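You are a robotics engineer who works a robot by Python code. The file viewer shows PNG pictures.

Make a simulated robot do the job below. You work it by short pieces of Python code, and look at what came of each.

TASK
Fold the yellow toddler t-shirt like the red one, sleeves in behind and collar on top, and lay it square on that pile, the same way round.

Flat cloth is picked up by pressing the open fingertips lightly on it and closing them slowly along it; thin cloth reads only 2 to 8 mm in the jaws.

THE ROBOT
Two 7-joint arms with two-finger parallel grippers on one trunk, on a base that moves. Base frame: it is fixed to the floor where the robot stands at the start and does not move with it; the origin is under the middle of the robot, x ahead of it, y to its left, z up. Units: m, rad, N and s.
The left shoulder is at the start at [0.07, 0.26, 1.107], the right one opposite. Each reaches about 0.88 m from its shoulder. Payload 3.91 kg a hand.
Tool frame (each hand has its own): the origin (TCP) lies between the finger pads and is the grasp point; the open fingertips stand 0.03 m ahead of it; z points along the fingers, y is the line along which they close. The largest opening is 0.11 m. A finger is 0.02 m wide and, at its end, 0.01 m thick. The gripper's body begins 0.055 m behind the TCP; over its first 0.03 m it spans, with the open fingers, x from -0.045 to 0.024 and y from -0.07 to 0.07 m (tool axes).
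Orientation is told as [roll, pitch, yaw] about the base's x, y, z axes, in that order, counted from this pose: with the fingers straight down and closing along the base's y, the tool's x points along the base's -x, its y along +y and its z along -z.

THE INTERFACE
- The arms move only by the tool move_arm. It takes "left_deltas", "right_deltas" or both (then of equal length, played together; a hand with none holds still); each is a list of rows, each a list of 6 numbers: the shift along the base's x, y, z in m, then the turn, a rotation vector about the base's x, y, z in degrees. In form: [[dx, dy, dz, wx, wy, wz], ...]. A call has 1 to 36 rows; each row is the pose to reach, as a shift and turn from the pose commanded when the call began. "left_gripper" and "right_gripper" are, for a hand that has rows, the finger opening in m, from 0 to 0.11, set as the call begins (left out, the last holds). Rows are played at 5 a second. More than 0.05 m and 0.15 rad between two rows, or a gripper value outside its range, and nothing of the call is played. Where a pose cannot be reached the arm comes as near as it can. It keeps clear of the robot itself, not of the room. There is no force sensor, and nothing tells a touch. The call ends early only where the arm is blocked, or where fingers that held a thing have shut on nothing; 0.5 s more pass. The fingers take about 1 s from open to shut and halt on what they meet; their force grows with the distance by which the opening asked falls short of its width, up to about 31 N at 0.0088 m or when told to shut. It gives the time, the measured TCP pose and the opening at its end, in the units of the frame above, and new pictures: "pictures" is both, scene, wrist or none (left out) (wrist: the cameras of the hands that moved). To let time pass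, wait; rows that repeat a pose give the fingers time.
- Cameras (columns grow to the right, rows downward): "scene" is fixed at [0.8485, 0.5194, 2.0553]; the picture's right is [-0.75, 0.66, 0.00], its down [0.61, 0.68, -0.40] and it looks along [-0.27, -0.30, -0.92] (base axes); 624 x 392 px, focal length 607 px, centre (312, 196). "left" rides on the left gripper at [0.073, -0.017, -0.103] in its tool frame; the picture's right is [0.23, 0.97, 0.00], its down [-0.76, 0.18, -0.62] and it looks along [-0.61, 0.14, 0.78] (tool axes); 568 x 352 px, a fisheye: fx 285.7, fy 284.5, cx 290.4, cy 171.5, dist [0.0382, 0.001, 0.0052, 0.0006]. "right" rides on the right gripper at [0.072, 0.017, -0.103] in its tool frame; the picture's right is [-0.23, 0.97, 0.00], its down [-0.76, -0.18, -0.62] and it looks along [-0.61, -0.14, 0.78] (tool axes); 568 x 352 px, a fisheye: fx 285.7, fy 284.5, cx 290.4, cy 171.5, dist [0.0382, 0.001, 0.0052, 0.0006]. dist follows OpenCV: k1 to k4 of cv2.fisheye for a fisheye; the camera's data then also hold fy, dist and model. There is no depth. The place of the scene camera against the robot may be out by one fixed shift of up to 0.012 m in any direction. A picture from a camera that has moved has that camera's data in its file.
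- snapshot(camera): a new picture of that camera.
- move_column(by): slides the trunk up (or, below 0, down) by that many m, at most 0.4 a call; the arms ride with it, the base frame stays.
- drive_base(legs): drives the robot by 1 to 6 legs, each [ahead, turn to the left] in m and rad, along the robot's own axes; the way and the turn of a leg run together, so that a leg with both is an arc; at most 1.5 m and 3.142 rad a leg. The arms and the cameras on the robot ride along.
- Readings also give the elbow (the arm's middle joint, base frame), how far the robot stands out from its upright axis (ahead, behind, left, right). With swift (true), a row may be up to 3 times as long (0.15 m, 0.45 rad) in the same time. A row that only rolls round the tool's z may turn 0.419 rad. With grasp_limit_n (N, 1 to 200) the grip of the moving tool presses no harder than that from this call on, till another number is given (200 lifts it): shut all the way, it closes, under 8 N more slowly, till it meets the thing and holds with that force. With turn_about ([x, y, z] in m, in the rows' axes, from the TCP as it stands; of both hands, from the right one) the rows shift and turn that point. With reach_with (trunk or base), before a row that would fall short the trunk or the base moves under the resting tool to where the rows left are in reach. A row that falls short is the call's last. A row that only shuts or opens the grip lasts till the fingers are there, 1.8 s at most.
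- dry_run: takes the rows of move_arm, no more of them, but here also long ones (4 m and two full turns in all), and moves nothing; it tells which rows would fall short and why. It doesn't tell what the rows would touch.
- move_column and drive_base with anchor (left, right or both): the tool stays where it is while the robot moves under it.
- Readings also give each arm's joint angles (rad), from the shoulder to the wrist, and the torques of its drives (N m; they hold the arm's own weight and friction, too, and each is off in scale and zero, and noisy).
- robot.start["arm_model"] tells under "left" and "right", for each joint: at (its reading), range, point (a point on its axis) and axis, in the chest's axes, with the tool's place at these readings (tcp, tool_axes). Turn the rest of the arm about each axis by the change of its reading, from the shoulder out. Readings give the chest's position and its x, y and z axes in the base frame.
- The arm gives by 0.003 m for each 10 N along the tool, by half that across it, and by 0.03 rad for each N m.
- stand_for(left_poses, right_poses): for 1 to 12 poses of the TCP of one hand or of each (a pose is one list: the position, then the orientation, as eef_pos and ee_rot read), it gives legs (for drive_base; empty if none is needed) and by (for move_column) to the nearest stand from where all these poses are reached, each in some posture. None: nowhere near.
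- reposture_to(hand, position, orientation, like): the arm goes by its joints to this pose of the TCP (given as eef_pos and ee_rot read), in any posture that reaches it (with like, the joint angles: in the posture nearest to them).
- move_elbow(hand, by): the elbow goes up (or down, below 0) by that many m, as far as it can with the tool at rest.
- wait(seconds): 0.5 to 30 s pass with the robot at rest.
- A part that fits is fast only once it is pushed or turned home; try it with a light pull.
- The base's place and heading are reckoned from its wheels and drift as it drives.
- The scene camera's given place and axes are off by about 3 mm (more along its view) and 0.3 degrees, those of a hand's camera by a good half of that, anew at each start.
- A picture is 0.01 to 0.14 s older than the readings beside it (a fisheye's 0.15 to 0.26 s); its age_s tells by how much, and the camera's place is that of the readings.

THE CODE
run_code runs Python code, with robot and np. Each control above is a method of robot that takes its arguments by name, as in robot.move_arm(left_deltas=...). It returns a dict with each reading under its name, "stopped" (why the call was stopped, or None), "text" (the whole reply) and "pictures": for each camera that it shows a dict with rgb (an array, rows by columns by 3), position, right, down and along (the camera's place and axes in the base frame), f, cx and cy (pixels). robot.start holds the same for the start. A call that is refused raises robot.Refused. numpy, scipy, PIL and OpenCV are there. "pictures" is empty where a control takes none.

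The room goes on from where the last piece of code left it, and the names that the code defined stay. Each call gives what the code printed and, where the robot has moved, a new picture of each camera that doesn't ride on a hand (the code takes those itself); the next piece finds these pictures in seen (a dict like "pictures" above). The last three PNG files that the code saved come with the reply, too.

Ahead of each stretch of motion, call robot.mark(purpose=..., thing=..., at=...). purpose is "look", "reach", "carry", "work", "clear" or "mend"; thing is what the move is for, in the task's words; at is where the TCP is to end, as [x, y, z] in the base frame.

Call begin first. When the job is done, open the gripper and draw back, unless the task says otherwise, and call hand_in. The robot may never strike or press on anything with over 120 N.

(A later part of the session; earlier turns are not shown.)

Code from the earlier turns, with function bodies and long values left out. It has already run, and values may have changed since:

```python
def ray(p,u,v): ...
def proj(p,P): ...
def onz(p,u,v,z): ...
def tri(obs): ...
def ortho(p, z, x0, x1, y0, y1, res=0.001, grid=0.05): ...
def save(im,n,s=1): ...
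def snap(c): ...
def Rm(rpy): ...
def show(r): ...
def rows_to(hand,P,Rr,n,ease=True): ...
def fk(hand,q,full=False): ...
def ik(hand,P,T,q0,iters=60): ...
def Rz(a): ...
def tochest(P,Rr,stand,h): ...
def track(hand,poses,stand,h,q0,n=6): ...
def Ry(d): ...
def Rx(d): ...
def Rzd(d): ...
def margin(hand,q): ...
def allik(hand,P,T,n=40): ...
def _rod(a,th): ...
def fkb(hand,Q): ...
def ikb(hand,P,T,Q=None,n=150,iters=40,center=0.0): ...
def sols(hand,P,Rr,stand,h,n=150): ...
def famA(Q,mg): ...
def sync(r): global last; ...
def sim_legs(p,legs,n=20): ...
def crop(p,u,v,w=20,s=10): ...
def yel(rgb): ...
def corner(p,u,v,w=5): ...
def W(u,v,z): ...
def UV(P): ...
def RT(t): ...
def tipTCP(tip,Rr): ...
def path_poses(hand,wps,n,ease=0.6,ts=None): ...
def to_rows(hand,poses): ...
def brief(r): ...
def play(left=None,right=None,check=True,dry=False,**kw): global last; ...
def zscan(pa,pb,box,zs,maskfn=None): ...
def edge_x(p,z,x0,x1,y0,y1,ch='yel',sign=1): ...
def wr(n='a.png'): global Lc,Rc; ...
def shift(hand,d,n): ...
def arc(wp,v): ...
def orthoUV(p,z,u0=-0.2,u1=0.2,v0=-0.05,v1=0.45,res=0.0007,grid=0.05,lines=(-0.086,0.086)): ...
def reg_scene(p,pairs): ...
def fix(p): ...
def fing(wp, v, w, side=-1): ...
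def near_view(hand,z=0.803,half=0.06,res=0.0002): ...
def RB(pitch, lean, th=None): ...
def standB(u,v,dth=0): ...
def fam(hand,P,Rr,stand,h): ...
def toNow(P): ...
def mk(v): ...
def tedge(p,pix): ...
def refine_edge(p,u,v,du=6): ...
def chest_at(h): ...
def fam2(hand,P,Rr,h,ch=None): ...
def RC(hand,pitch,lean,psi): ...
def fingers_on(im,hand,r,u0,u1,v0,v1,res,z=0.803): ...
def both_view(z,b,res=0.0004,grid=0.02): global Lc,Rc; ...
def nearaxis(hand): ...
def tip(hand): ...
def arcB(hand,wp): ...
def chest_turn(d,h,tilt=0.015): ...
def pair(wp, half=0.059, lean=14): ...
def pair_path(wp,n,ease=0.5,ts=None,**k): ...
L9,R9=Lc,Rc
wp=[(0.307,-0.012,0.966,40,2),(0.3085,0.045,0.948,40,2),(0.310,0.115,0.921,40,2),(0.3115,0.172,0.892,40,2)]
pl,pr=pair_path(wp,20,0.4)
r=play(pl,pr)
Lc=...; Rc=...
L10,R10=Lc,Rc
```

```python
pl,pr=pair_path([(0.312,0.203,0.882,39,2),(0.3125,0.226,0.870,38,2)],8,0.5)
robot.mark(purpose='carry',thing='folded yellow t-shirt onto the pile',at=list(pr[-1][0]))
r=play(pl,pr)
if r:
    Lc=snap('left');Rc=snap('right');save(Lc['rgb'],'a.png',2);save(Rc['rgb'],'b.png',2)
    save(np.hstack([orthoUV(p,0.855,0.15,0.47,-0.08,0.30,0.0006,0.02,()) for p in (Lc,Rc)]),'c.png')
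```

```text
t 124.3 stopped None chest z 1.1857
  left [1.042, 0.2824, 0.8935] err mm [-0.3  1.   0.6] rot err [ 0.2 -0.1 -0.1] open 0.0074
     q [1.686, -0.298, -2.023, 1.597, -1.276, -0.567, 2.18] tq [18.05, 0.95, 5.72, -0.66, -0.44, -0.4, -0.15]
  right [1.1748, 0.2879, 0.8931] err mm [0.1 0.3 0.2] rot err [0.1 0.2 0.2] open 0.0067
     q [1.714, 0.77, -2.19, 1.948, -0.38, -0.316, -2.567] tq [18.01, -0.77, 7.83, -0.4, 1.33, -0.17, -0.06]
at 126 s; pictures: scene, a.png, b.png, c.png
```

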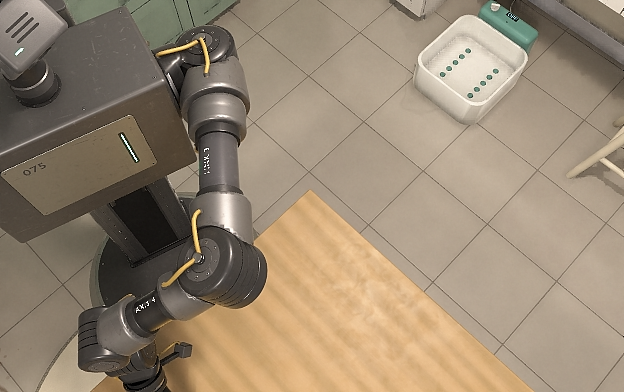

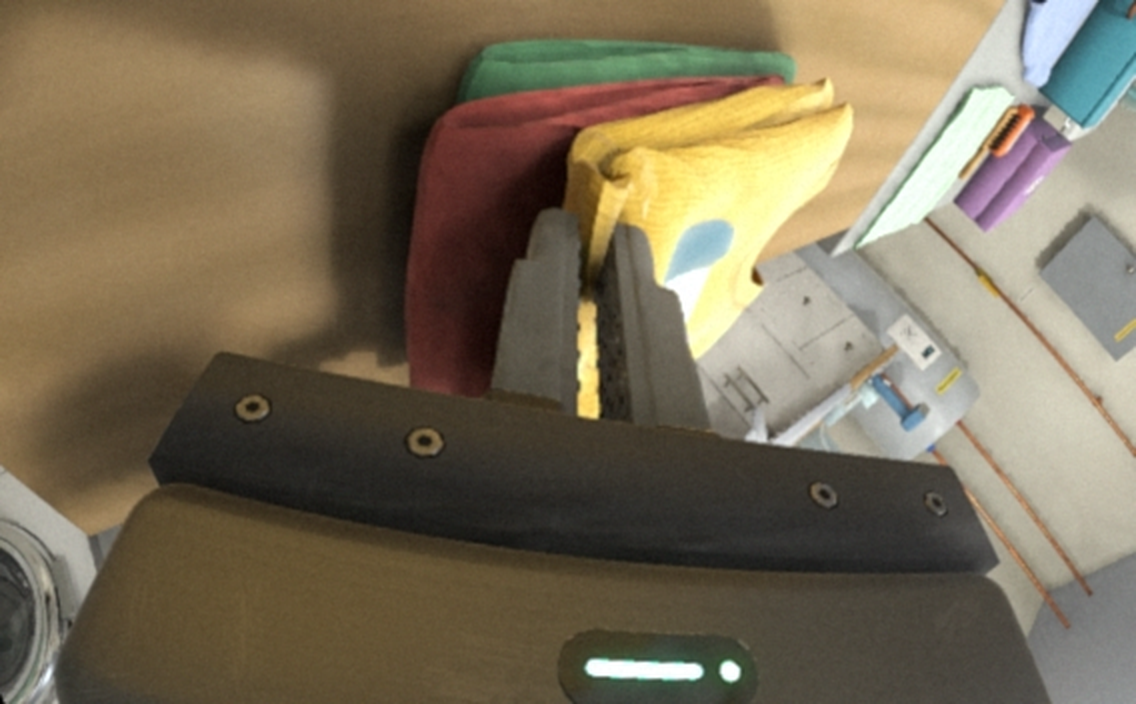

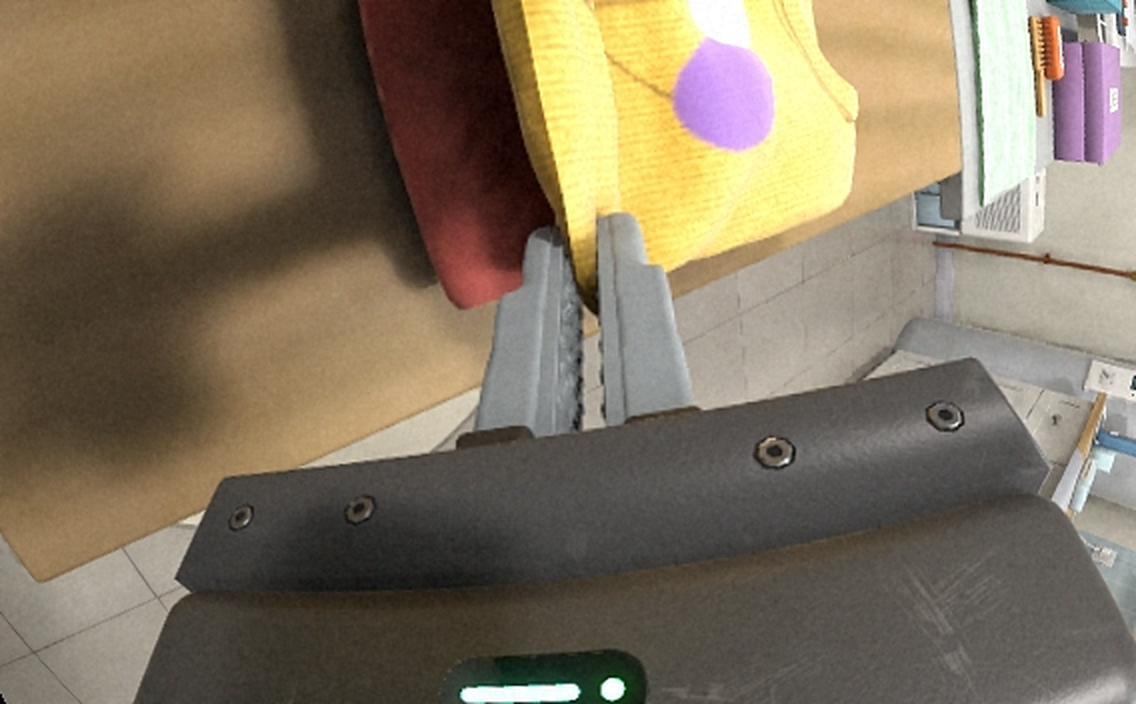

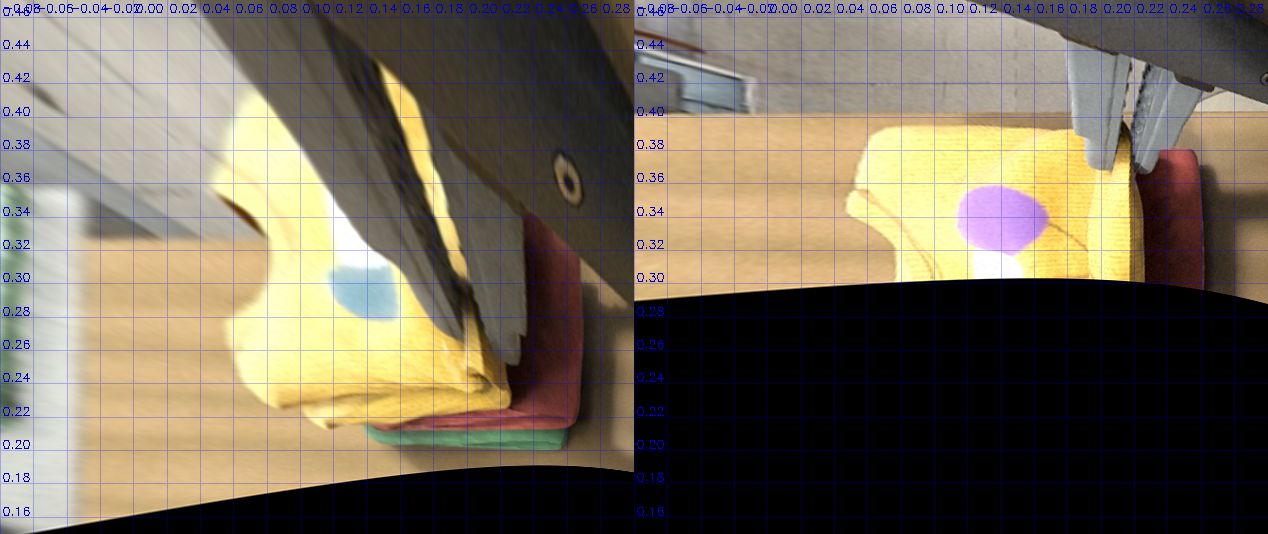

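```python
L11,R11=Lc,Rc
for k,(a,b) in {'collar tip R':((764,283),(857,94))}.items():
    X,e=tri([(L11,a[0]/2,a[1]/2),(R11,b[0]/2,b[1]/2)]);print(k,UV(X).round(3),X[2].round(3),e)
for z in (0.845,0.855,0.865):
    print(z,'R tip',UV(onz(R11,857/2,94/2,z)).round(3),'R shoulder',UV(onz(R11,848/2,195/2,z)).round(3),'L shoulder',UV(onz(L11,848/2,104/2,z)).round(3),'L hem',UV(onz(L11,828/2,79/2,z)).round(3))
for z in (0.825,0.835):
    print(z,'red corners now',UV(onz(R11,460/2,308/2,z)).round(3),UV(onz(L11,440/2,120/2,z)).round(3),'before',UV(onz(R10,310/2,358/2,z)).round(3),UV(onz(L10,246/2,126/2,z)).round(3))
def solo(hand,wp): return arcB(hand,wp)
ts=[0,0.25,0.55,1]
pl=path_poses('left',arcB('left',[(0.249,0.242,0.879,37,15,2),(0.238,0.262,0.905,31,15,2),(0.20,0.255,0.985,12,12,0)]),12,0.5,ts)
pr=path_poses('right',arcB('right',[(0.375,0.238,0.879,37,15,-2),(0.381,0.260,0.905,31,15,-2),(0.365,0.25,1.0,14,10,0)]),12,0.5,ts)
play(pl,pr,dry=True)
```

```text
collar tip R [0.345 0.059] 0.86 [array([1.3, 0.4]), array([-1.5,  0.5])]
0.845 R tip [0.345 0.029] R shoulder [0.394 0.047] L shoulder [0.234 0.06 ] L hem [0.22  0.092]
0.855 R tip [0.345 0.047] R shoulder [0.391 0.064] L shoulder [0.226 0.085] L hem [0.214 0.114]
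0.865 R tip [0.344 0.065] R shoulder [0.387 0.081] L shoulder [0.218 0.109] L hem [0.207 0.135]
0.825 red corners now [0.389 0.245] [0.238 0.248] before [0.391 0.238] [0.239 0.242]
0.835 red corners now [0.386 0.248] [0.231 0.253] before [0.388 0.239] [0.233 0.243]
DRY: every row is in reach
at 128 s; pictures: scene
```

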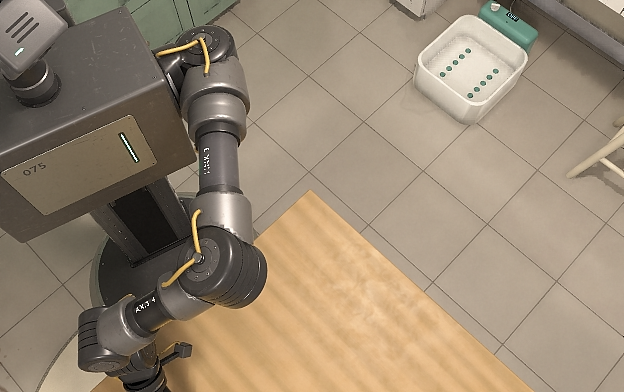

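```python
robot.mark(purpose='clear',thing='yellow t-shirt on the pile',at=list(pr[-1][0]))
r=play(pl,pr,left_gripper=0.028,right_gripper=0.028)
Lc=snap('left');Rc=snap('right');save(Lc['rgb'],'a.png',2);save(Rc['rgb'],'b.png',2)
save(np.hstack([orthoUV(p,0.855,0.15,0.47,-0.02,0.32,0.0005,0.02,()) for p in (Lc,Rc)]),'c.png')
```

```text
t 130.9 stopped None chest z 1.1854
  left [0.9897, 0.2666, 1.0136] err mm [ 0.3  0.8 -0.1] rot err [ 0.1  0.1 -0. ] open 0.0283
     q [1.957, 0.0, -1.824, 1.761, -1.159, 0.065, 2.053] tq [19.13, 1.62, 6.81, -1.9, 0.11, -0.18, -0.07]
  right [1.1662, 0.272, 1.0282] err mm [ 0.4  0.1 -0.5] rot err [-0.1  0.1 -0.1] open 0.0276
     q [2.07, 0.588, -2.075, 1.852, -0.963, 0.253, -2.15] tq [18.53, -2.04, 7.34, -2.5, 0.69, -0.18, -0.03]
at 131 s; pictures: scene, a.png, b.png, c.png
```

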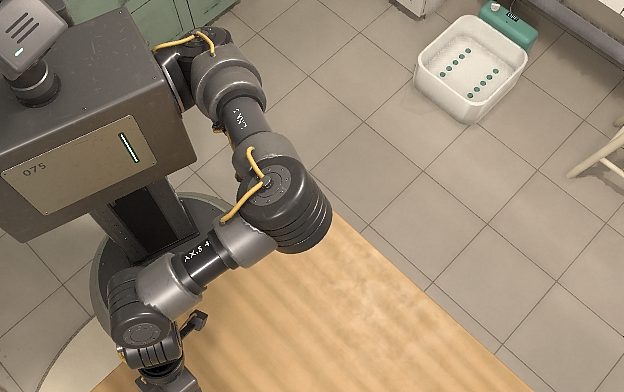

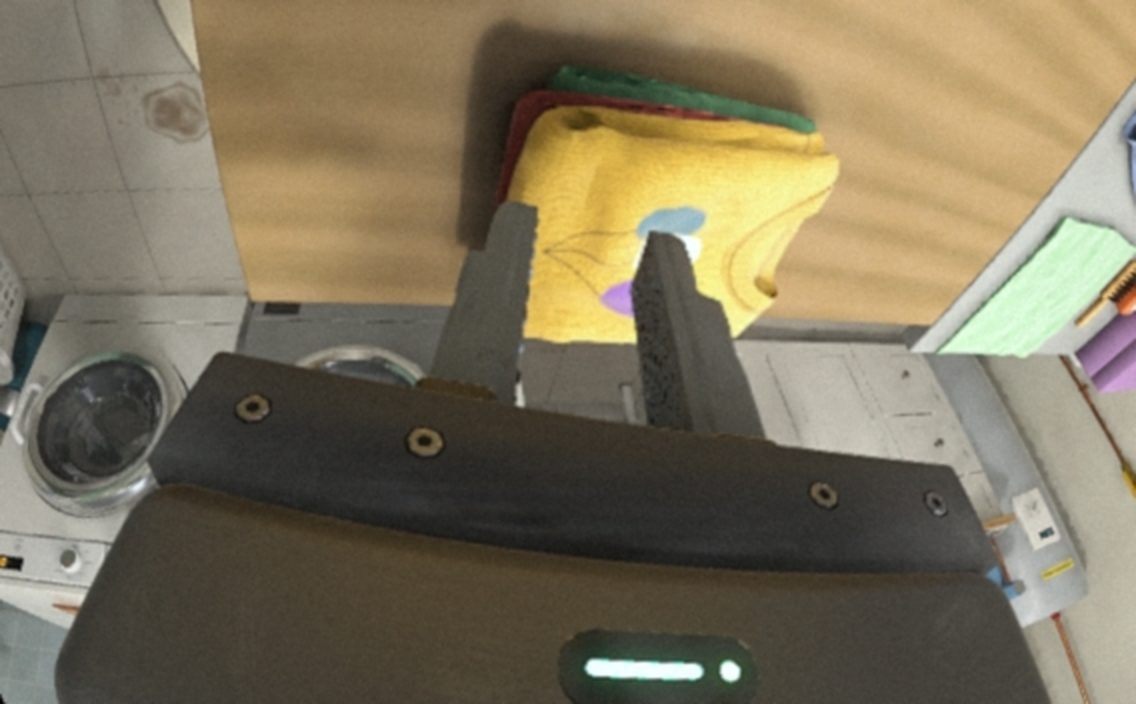

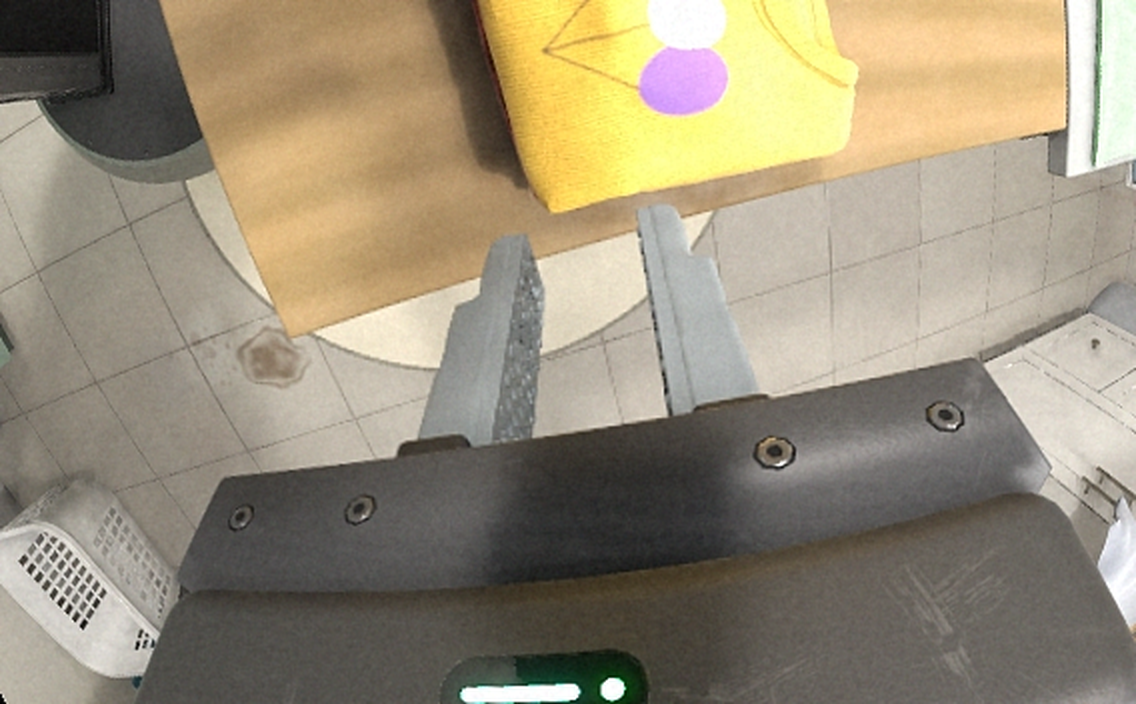

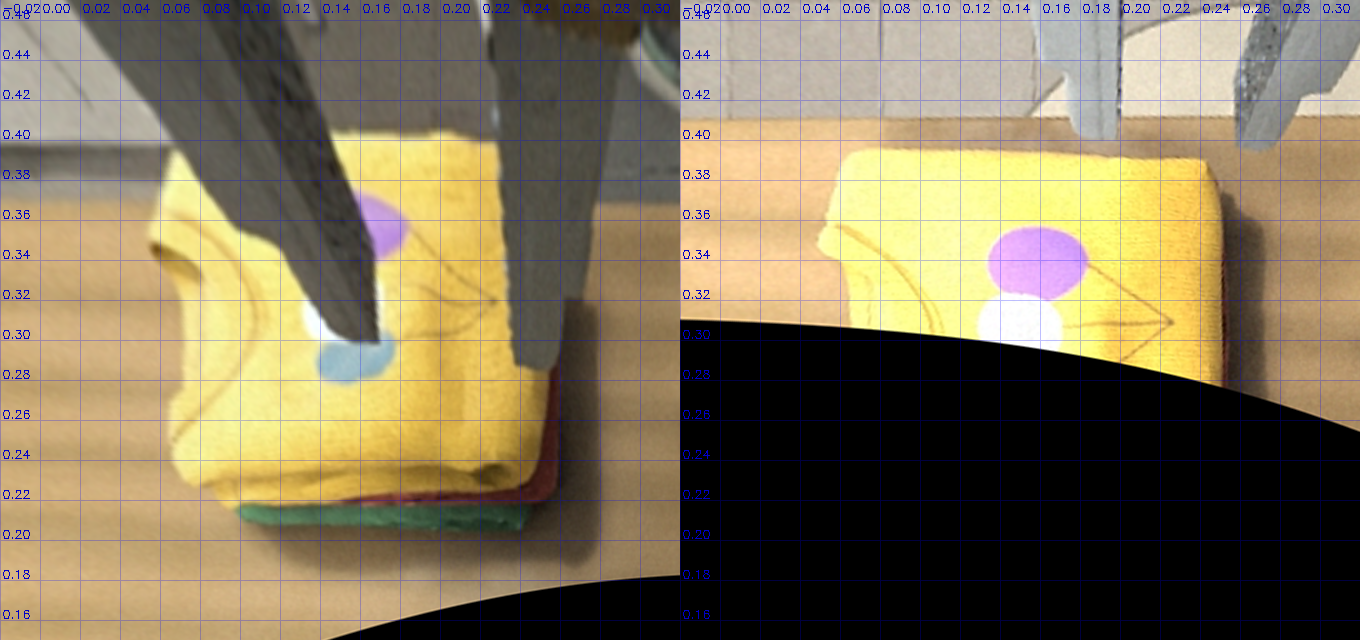

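```python
L12,R12=Lc,Rc
pl=path_poses('left',arcB('left',[(0.10,0.27,1.025,8,10,0)]),7,0.6)
pr=path_poses('right',arcB('right',[(0.31,0.285,1.06,14,16,0)]),7,0.6)
robot.mark(purpose='clear',thing='pile of t-shirts',at=list(pr[-1][0]))
r=play(pl,pr,left_gripper=0.11,right_gripper=0.11)
if r:
    Lc=snap('left');Rc=snap('right');save(Lc['rgb'],'a.png',2);save(Rc['rgb'],'b.png',2)
    save(np.hstack([orthoUV(p,0.858,0.15,0.47,-0.02,0.32,0.0005,0.02,()) for p in (Lc,Rc)]),'c.png')
```

```text
t 133.2 stopped None chest z 1.1851
  left [0.8897, 0.2521, 1.0538] err mm [-0.9  0.5 -0.5] rot err [ 0.1  0.1 -0.1] open 0.1099
     q [2.049, 0.246, -1.763, 2.047, -1.206, 0.185, 2.108] tq [18.07, -0.19, 7.0, -2.04, 0.07, 0.06, -0.15]
  right [1.1145, 0.2363, 1.088] err mm [ 0.2 -0.2  0. ] rot err [-0.  -0.2 -0.1] open 0.1097
     q [2.178, 0.611, -1.981, 1.997, -0.949, 0.347, -1.979] tq [16.74, -2.16, 7.26, -3.41, 0.73, -0.16, 0.02]
at 133 s; pictures: scene, a.png, b.png, c.png
```

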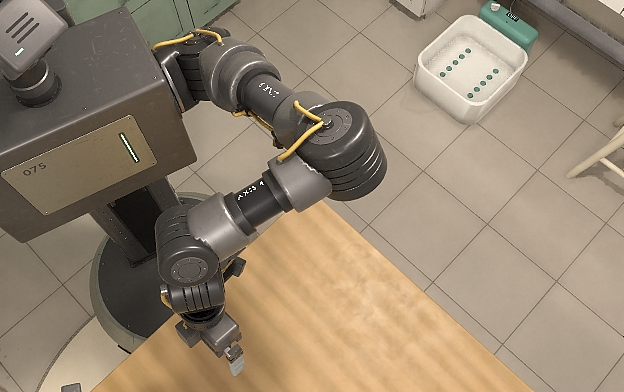

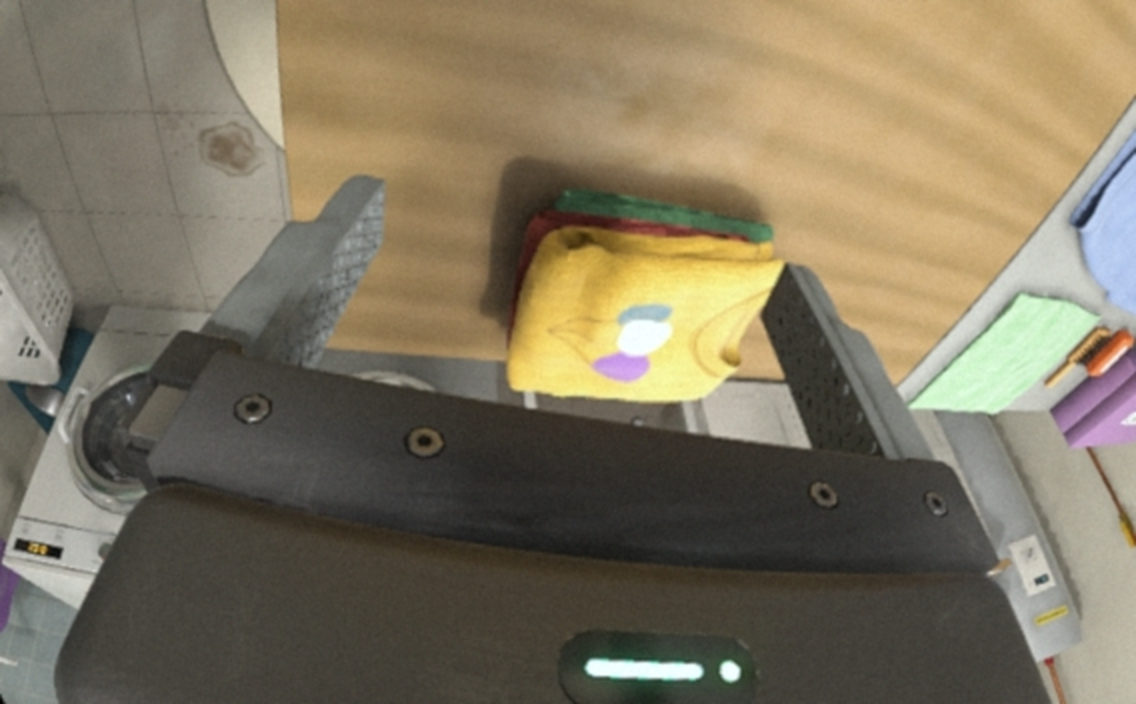

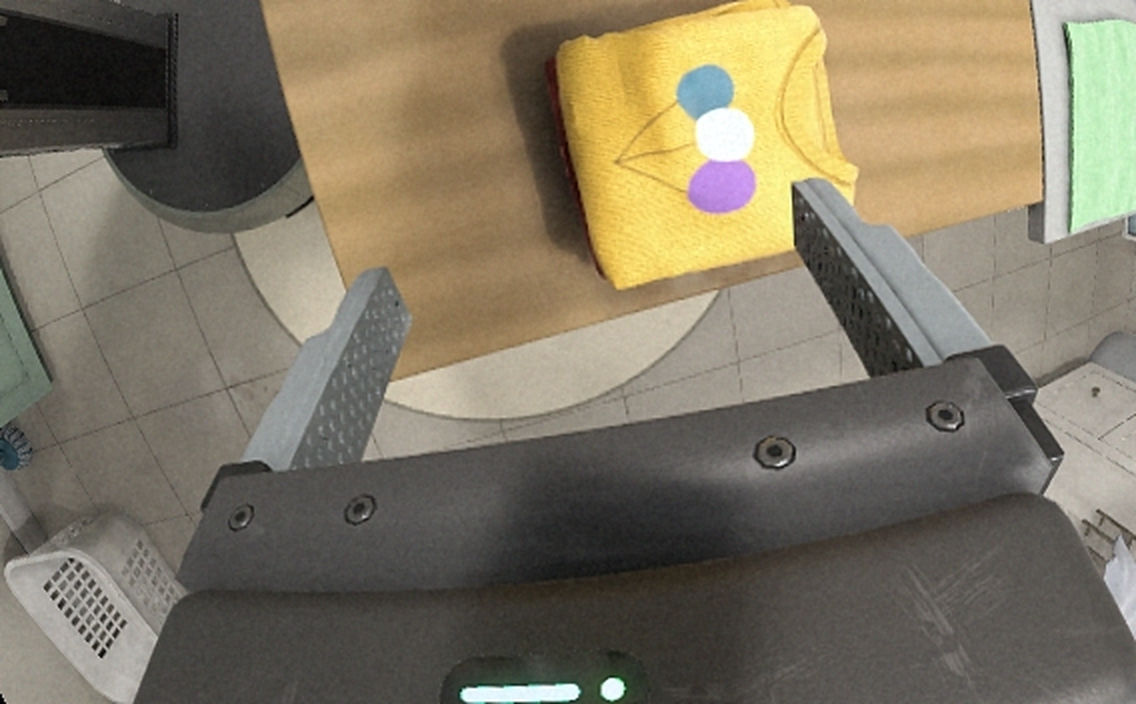

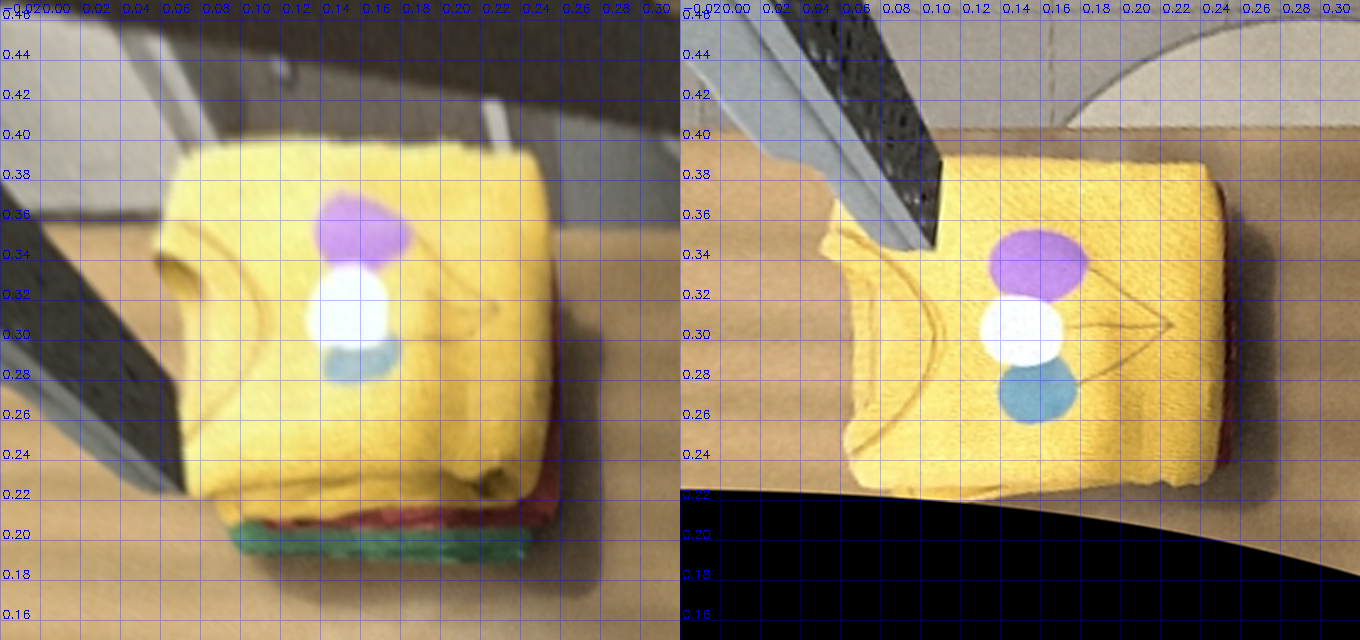

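Request:
hand_in()

```text
Handed in.
```

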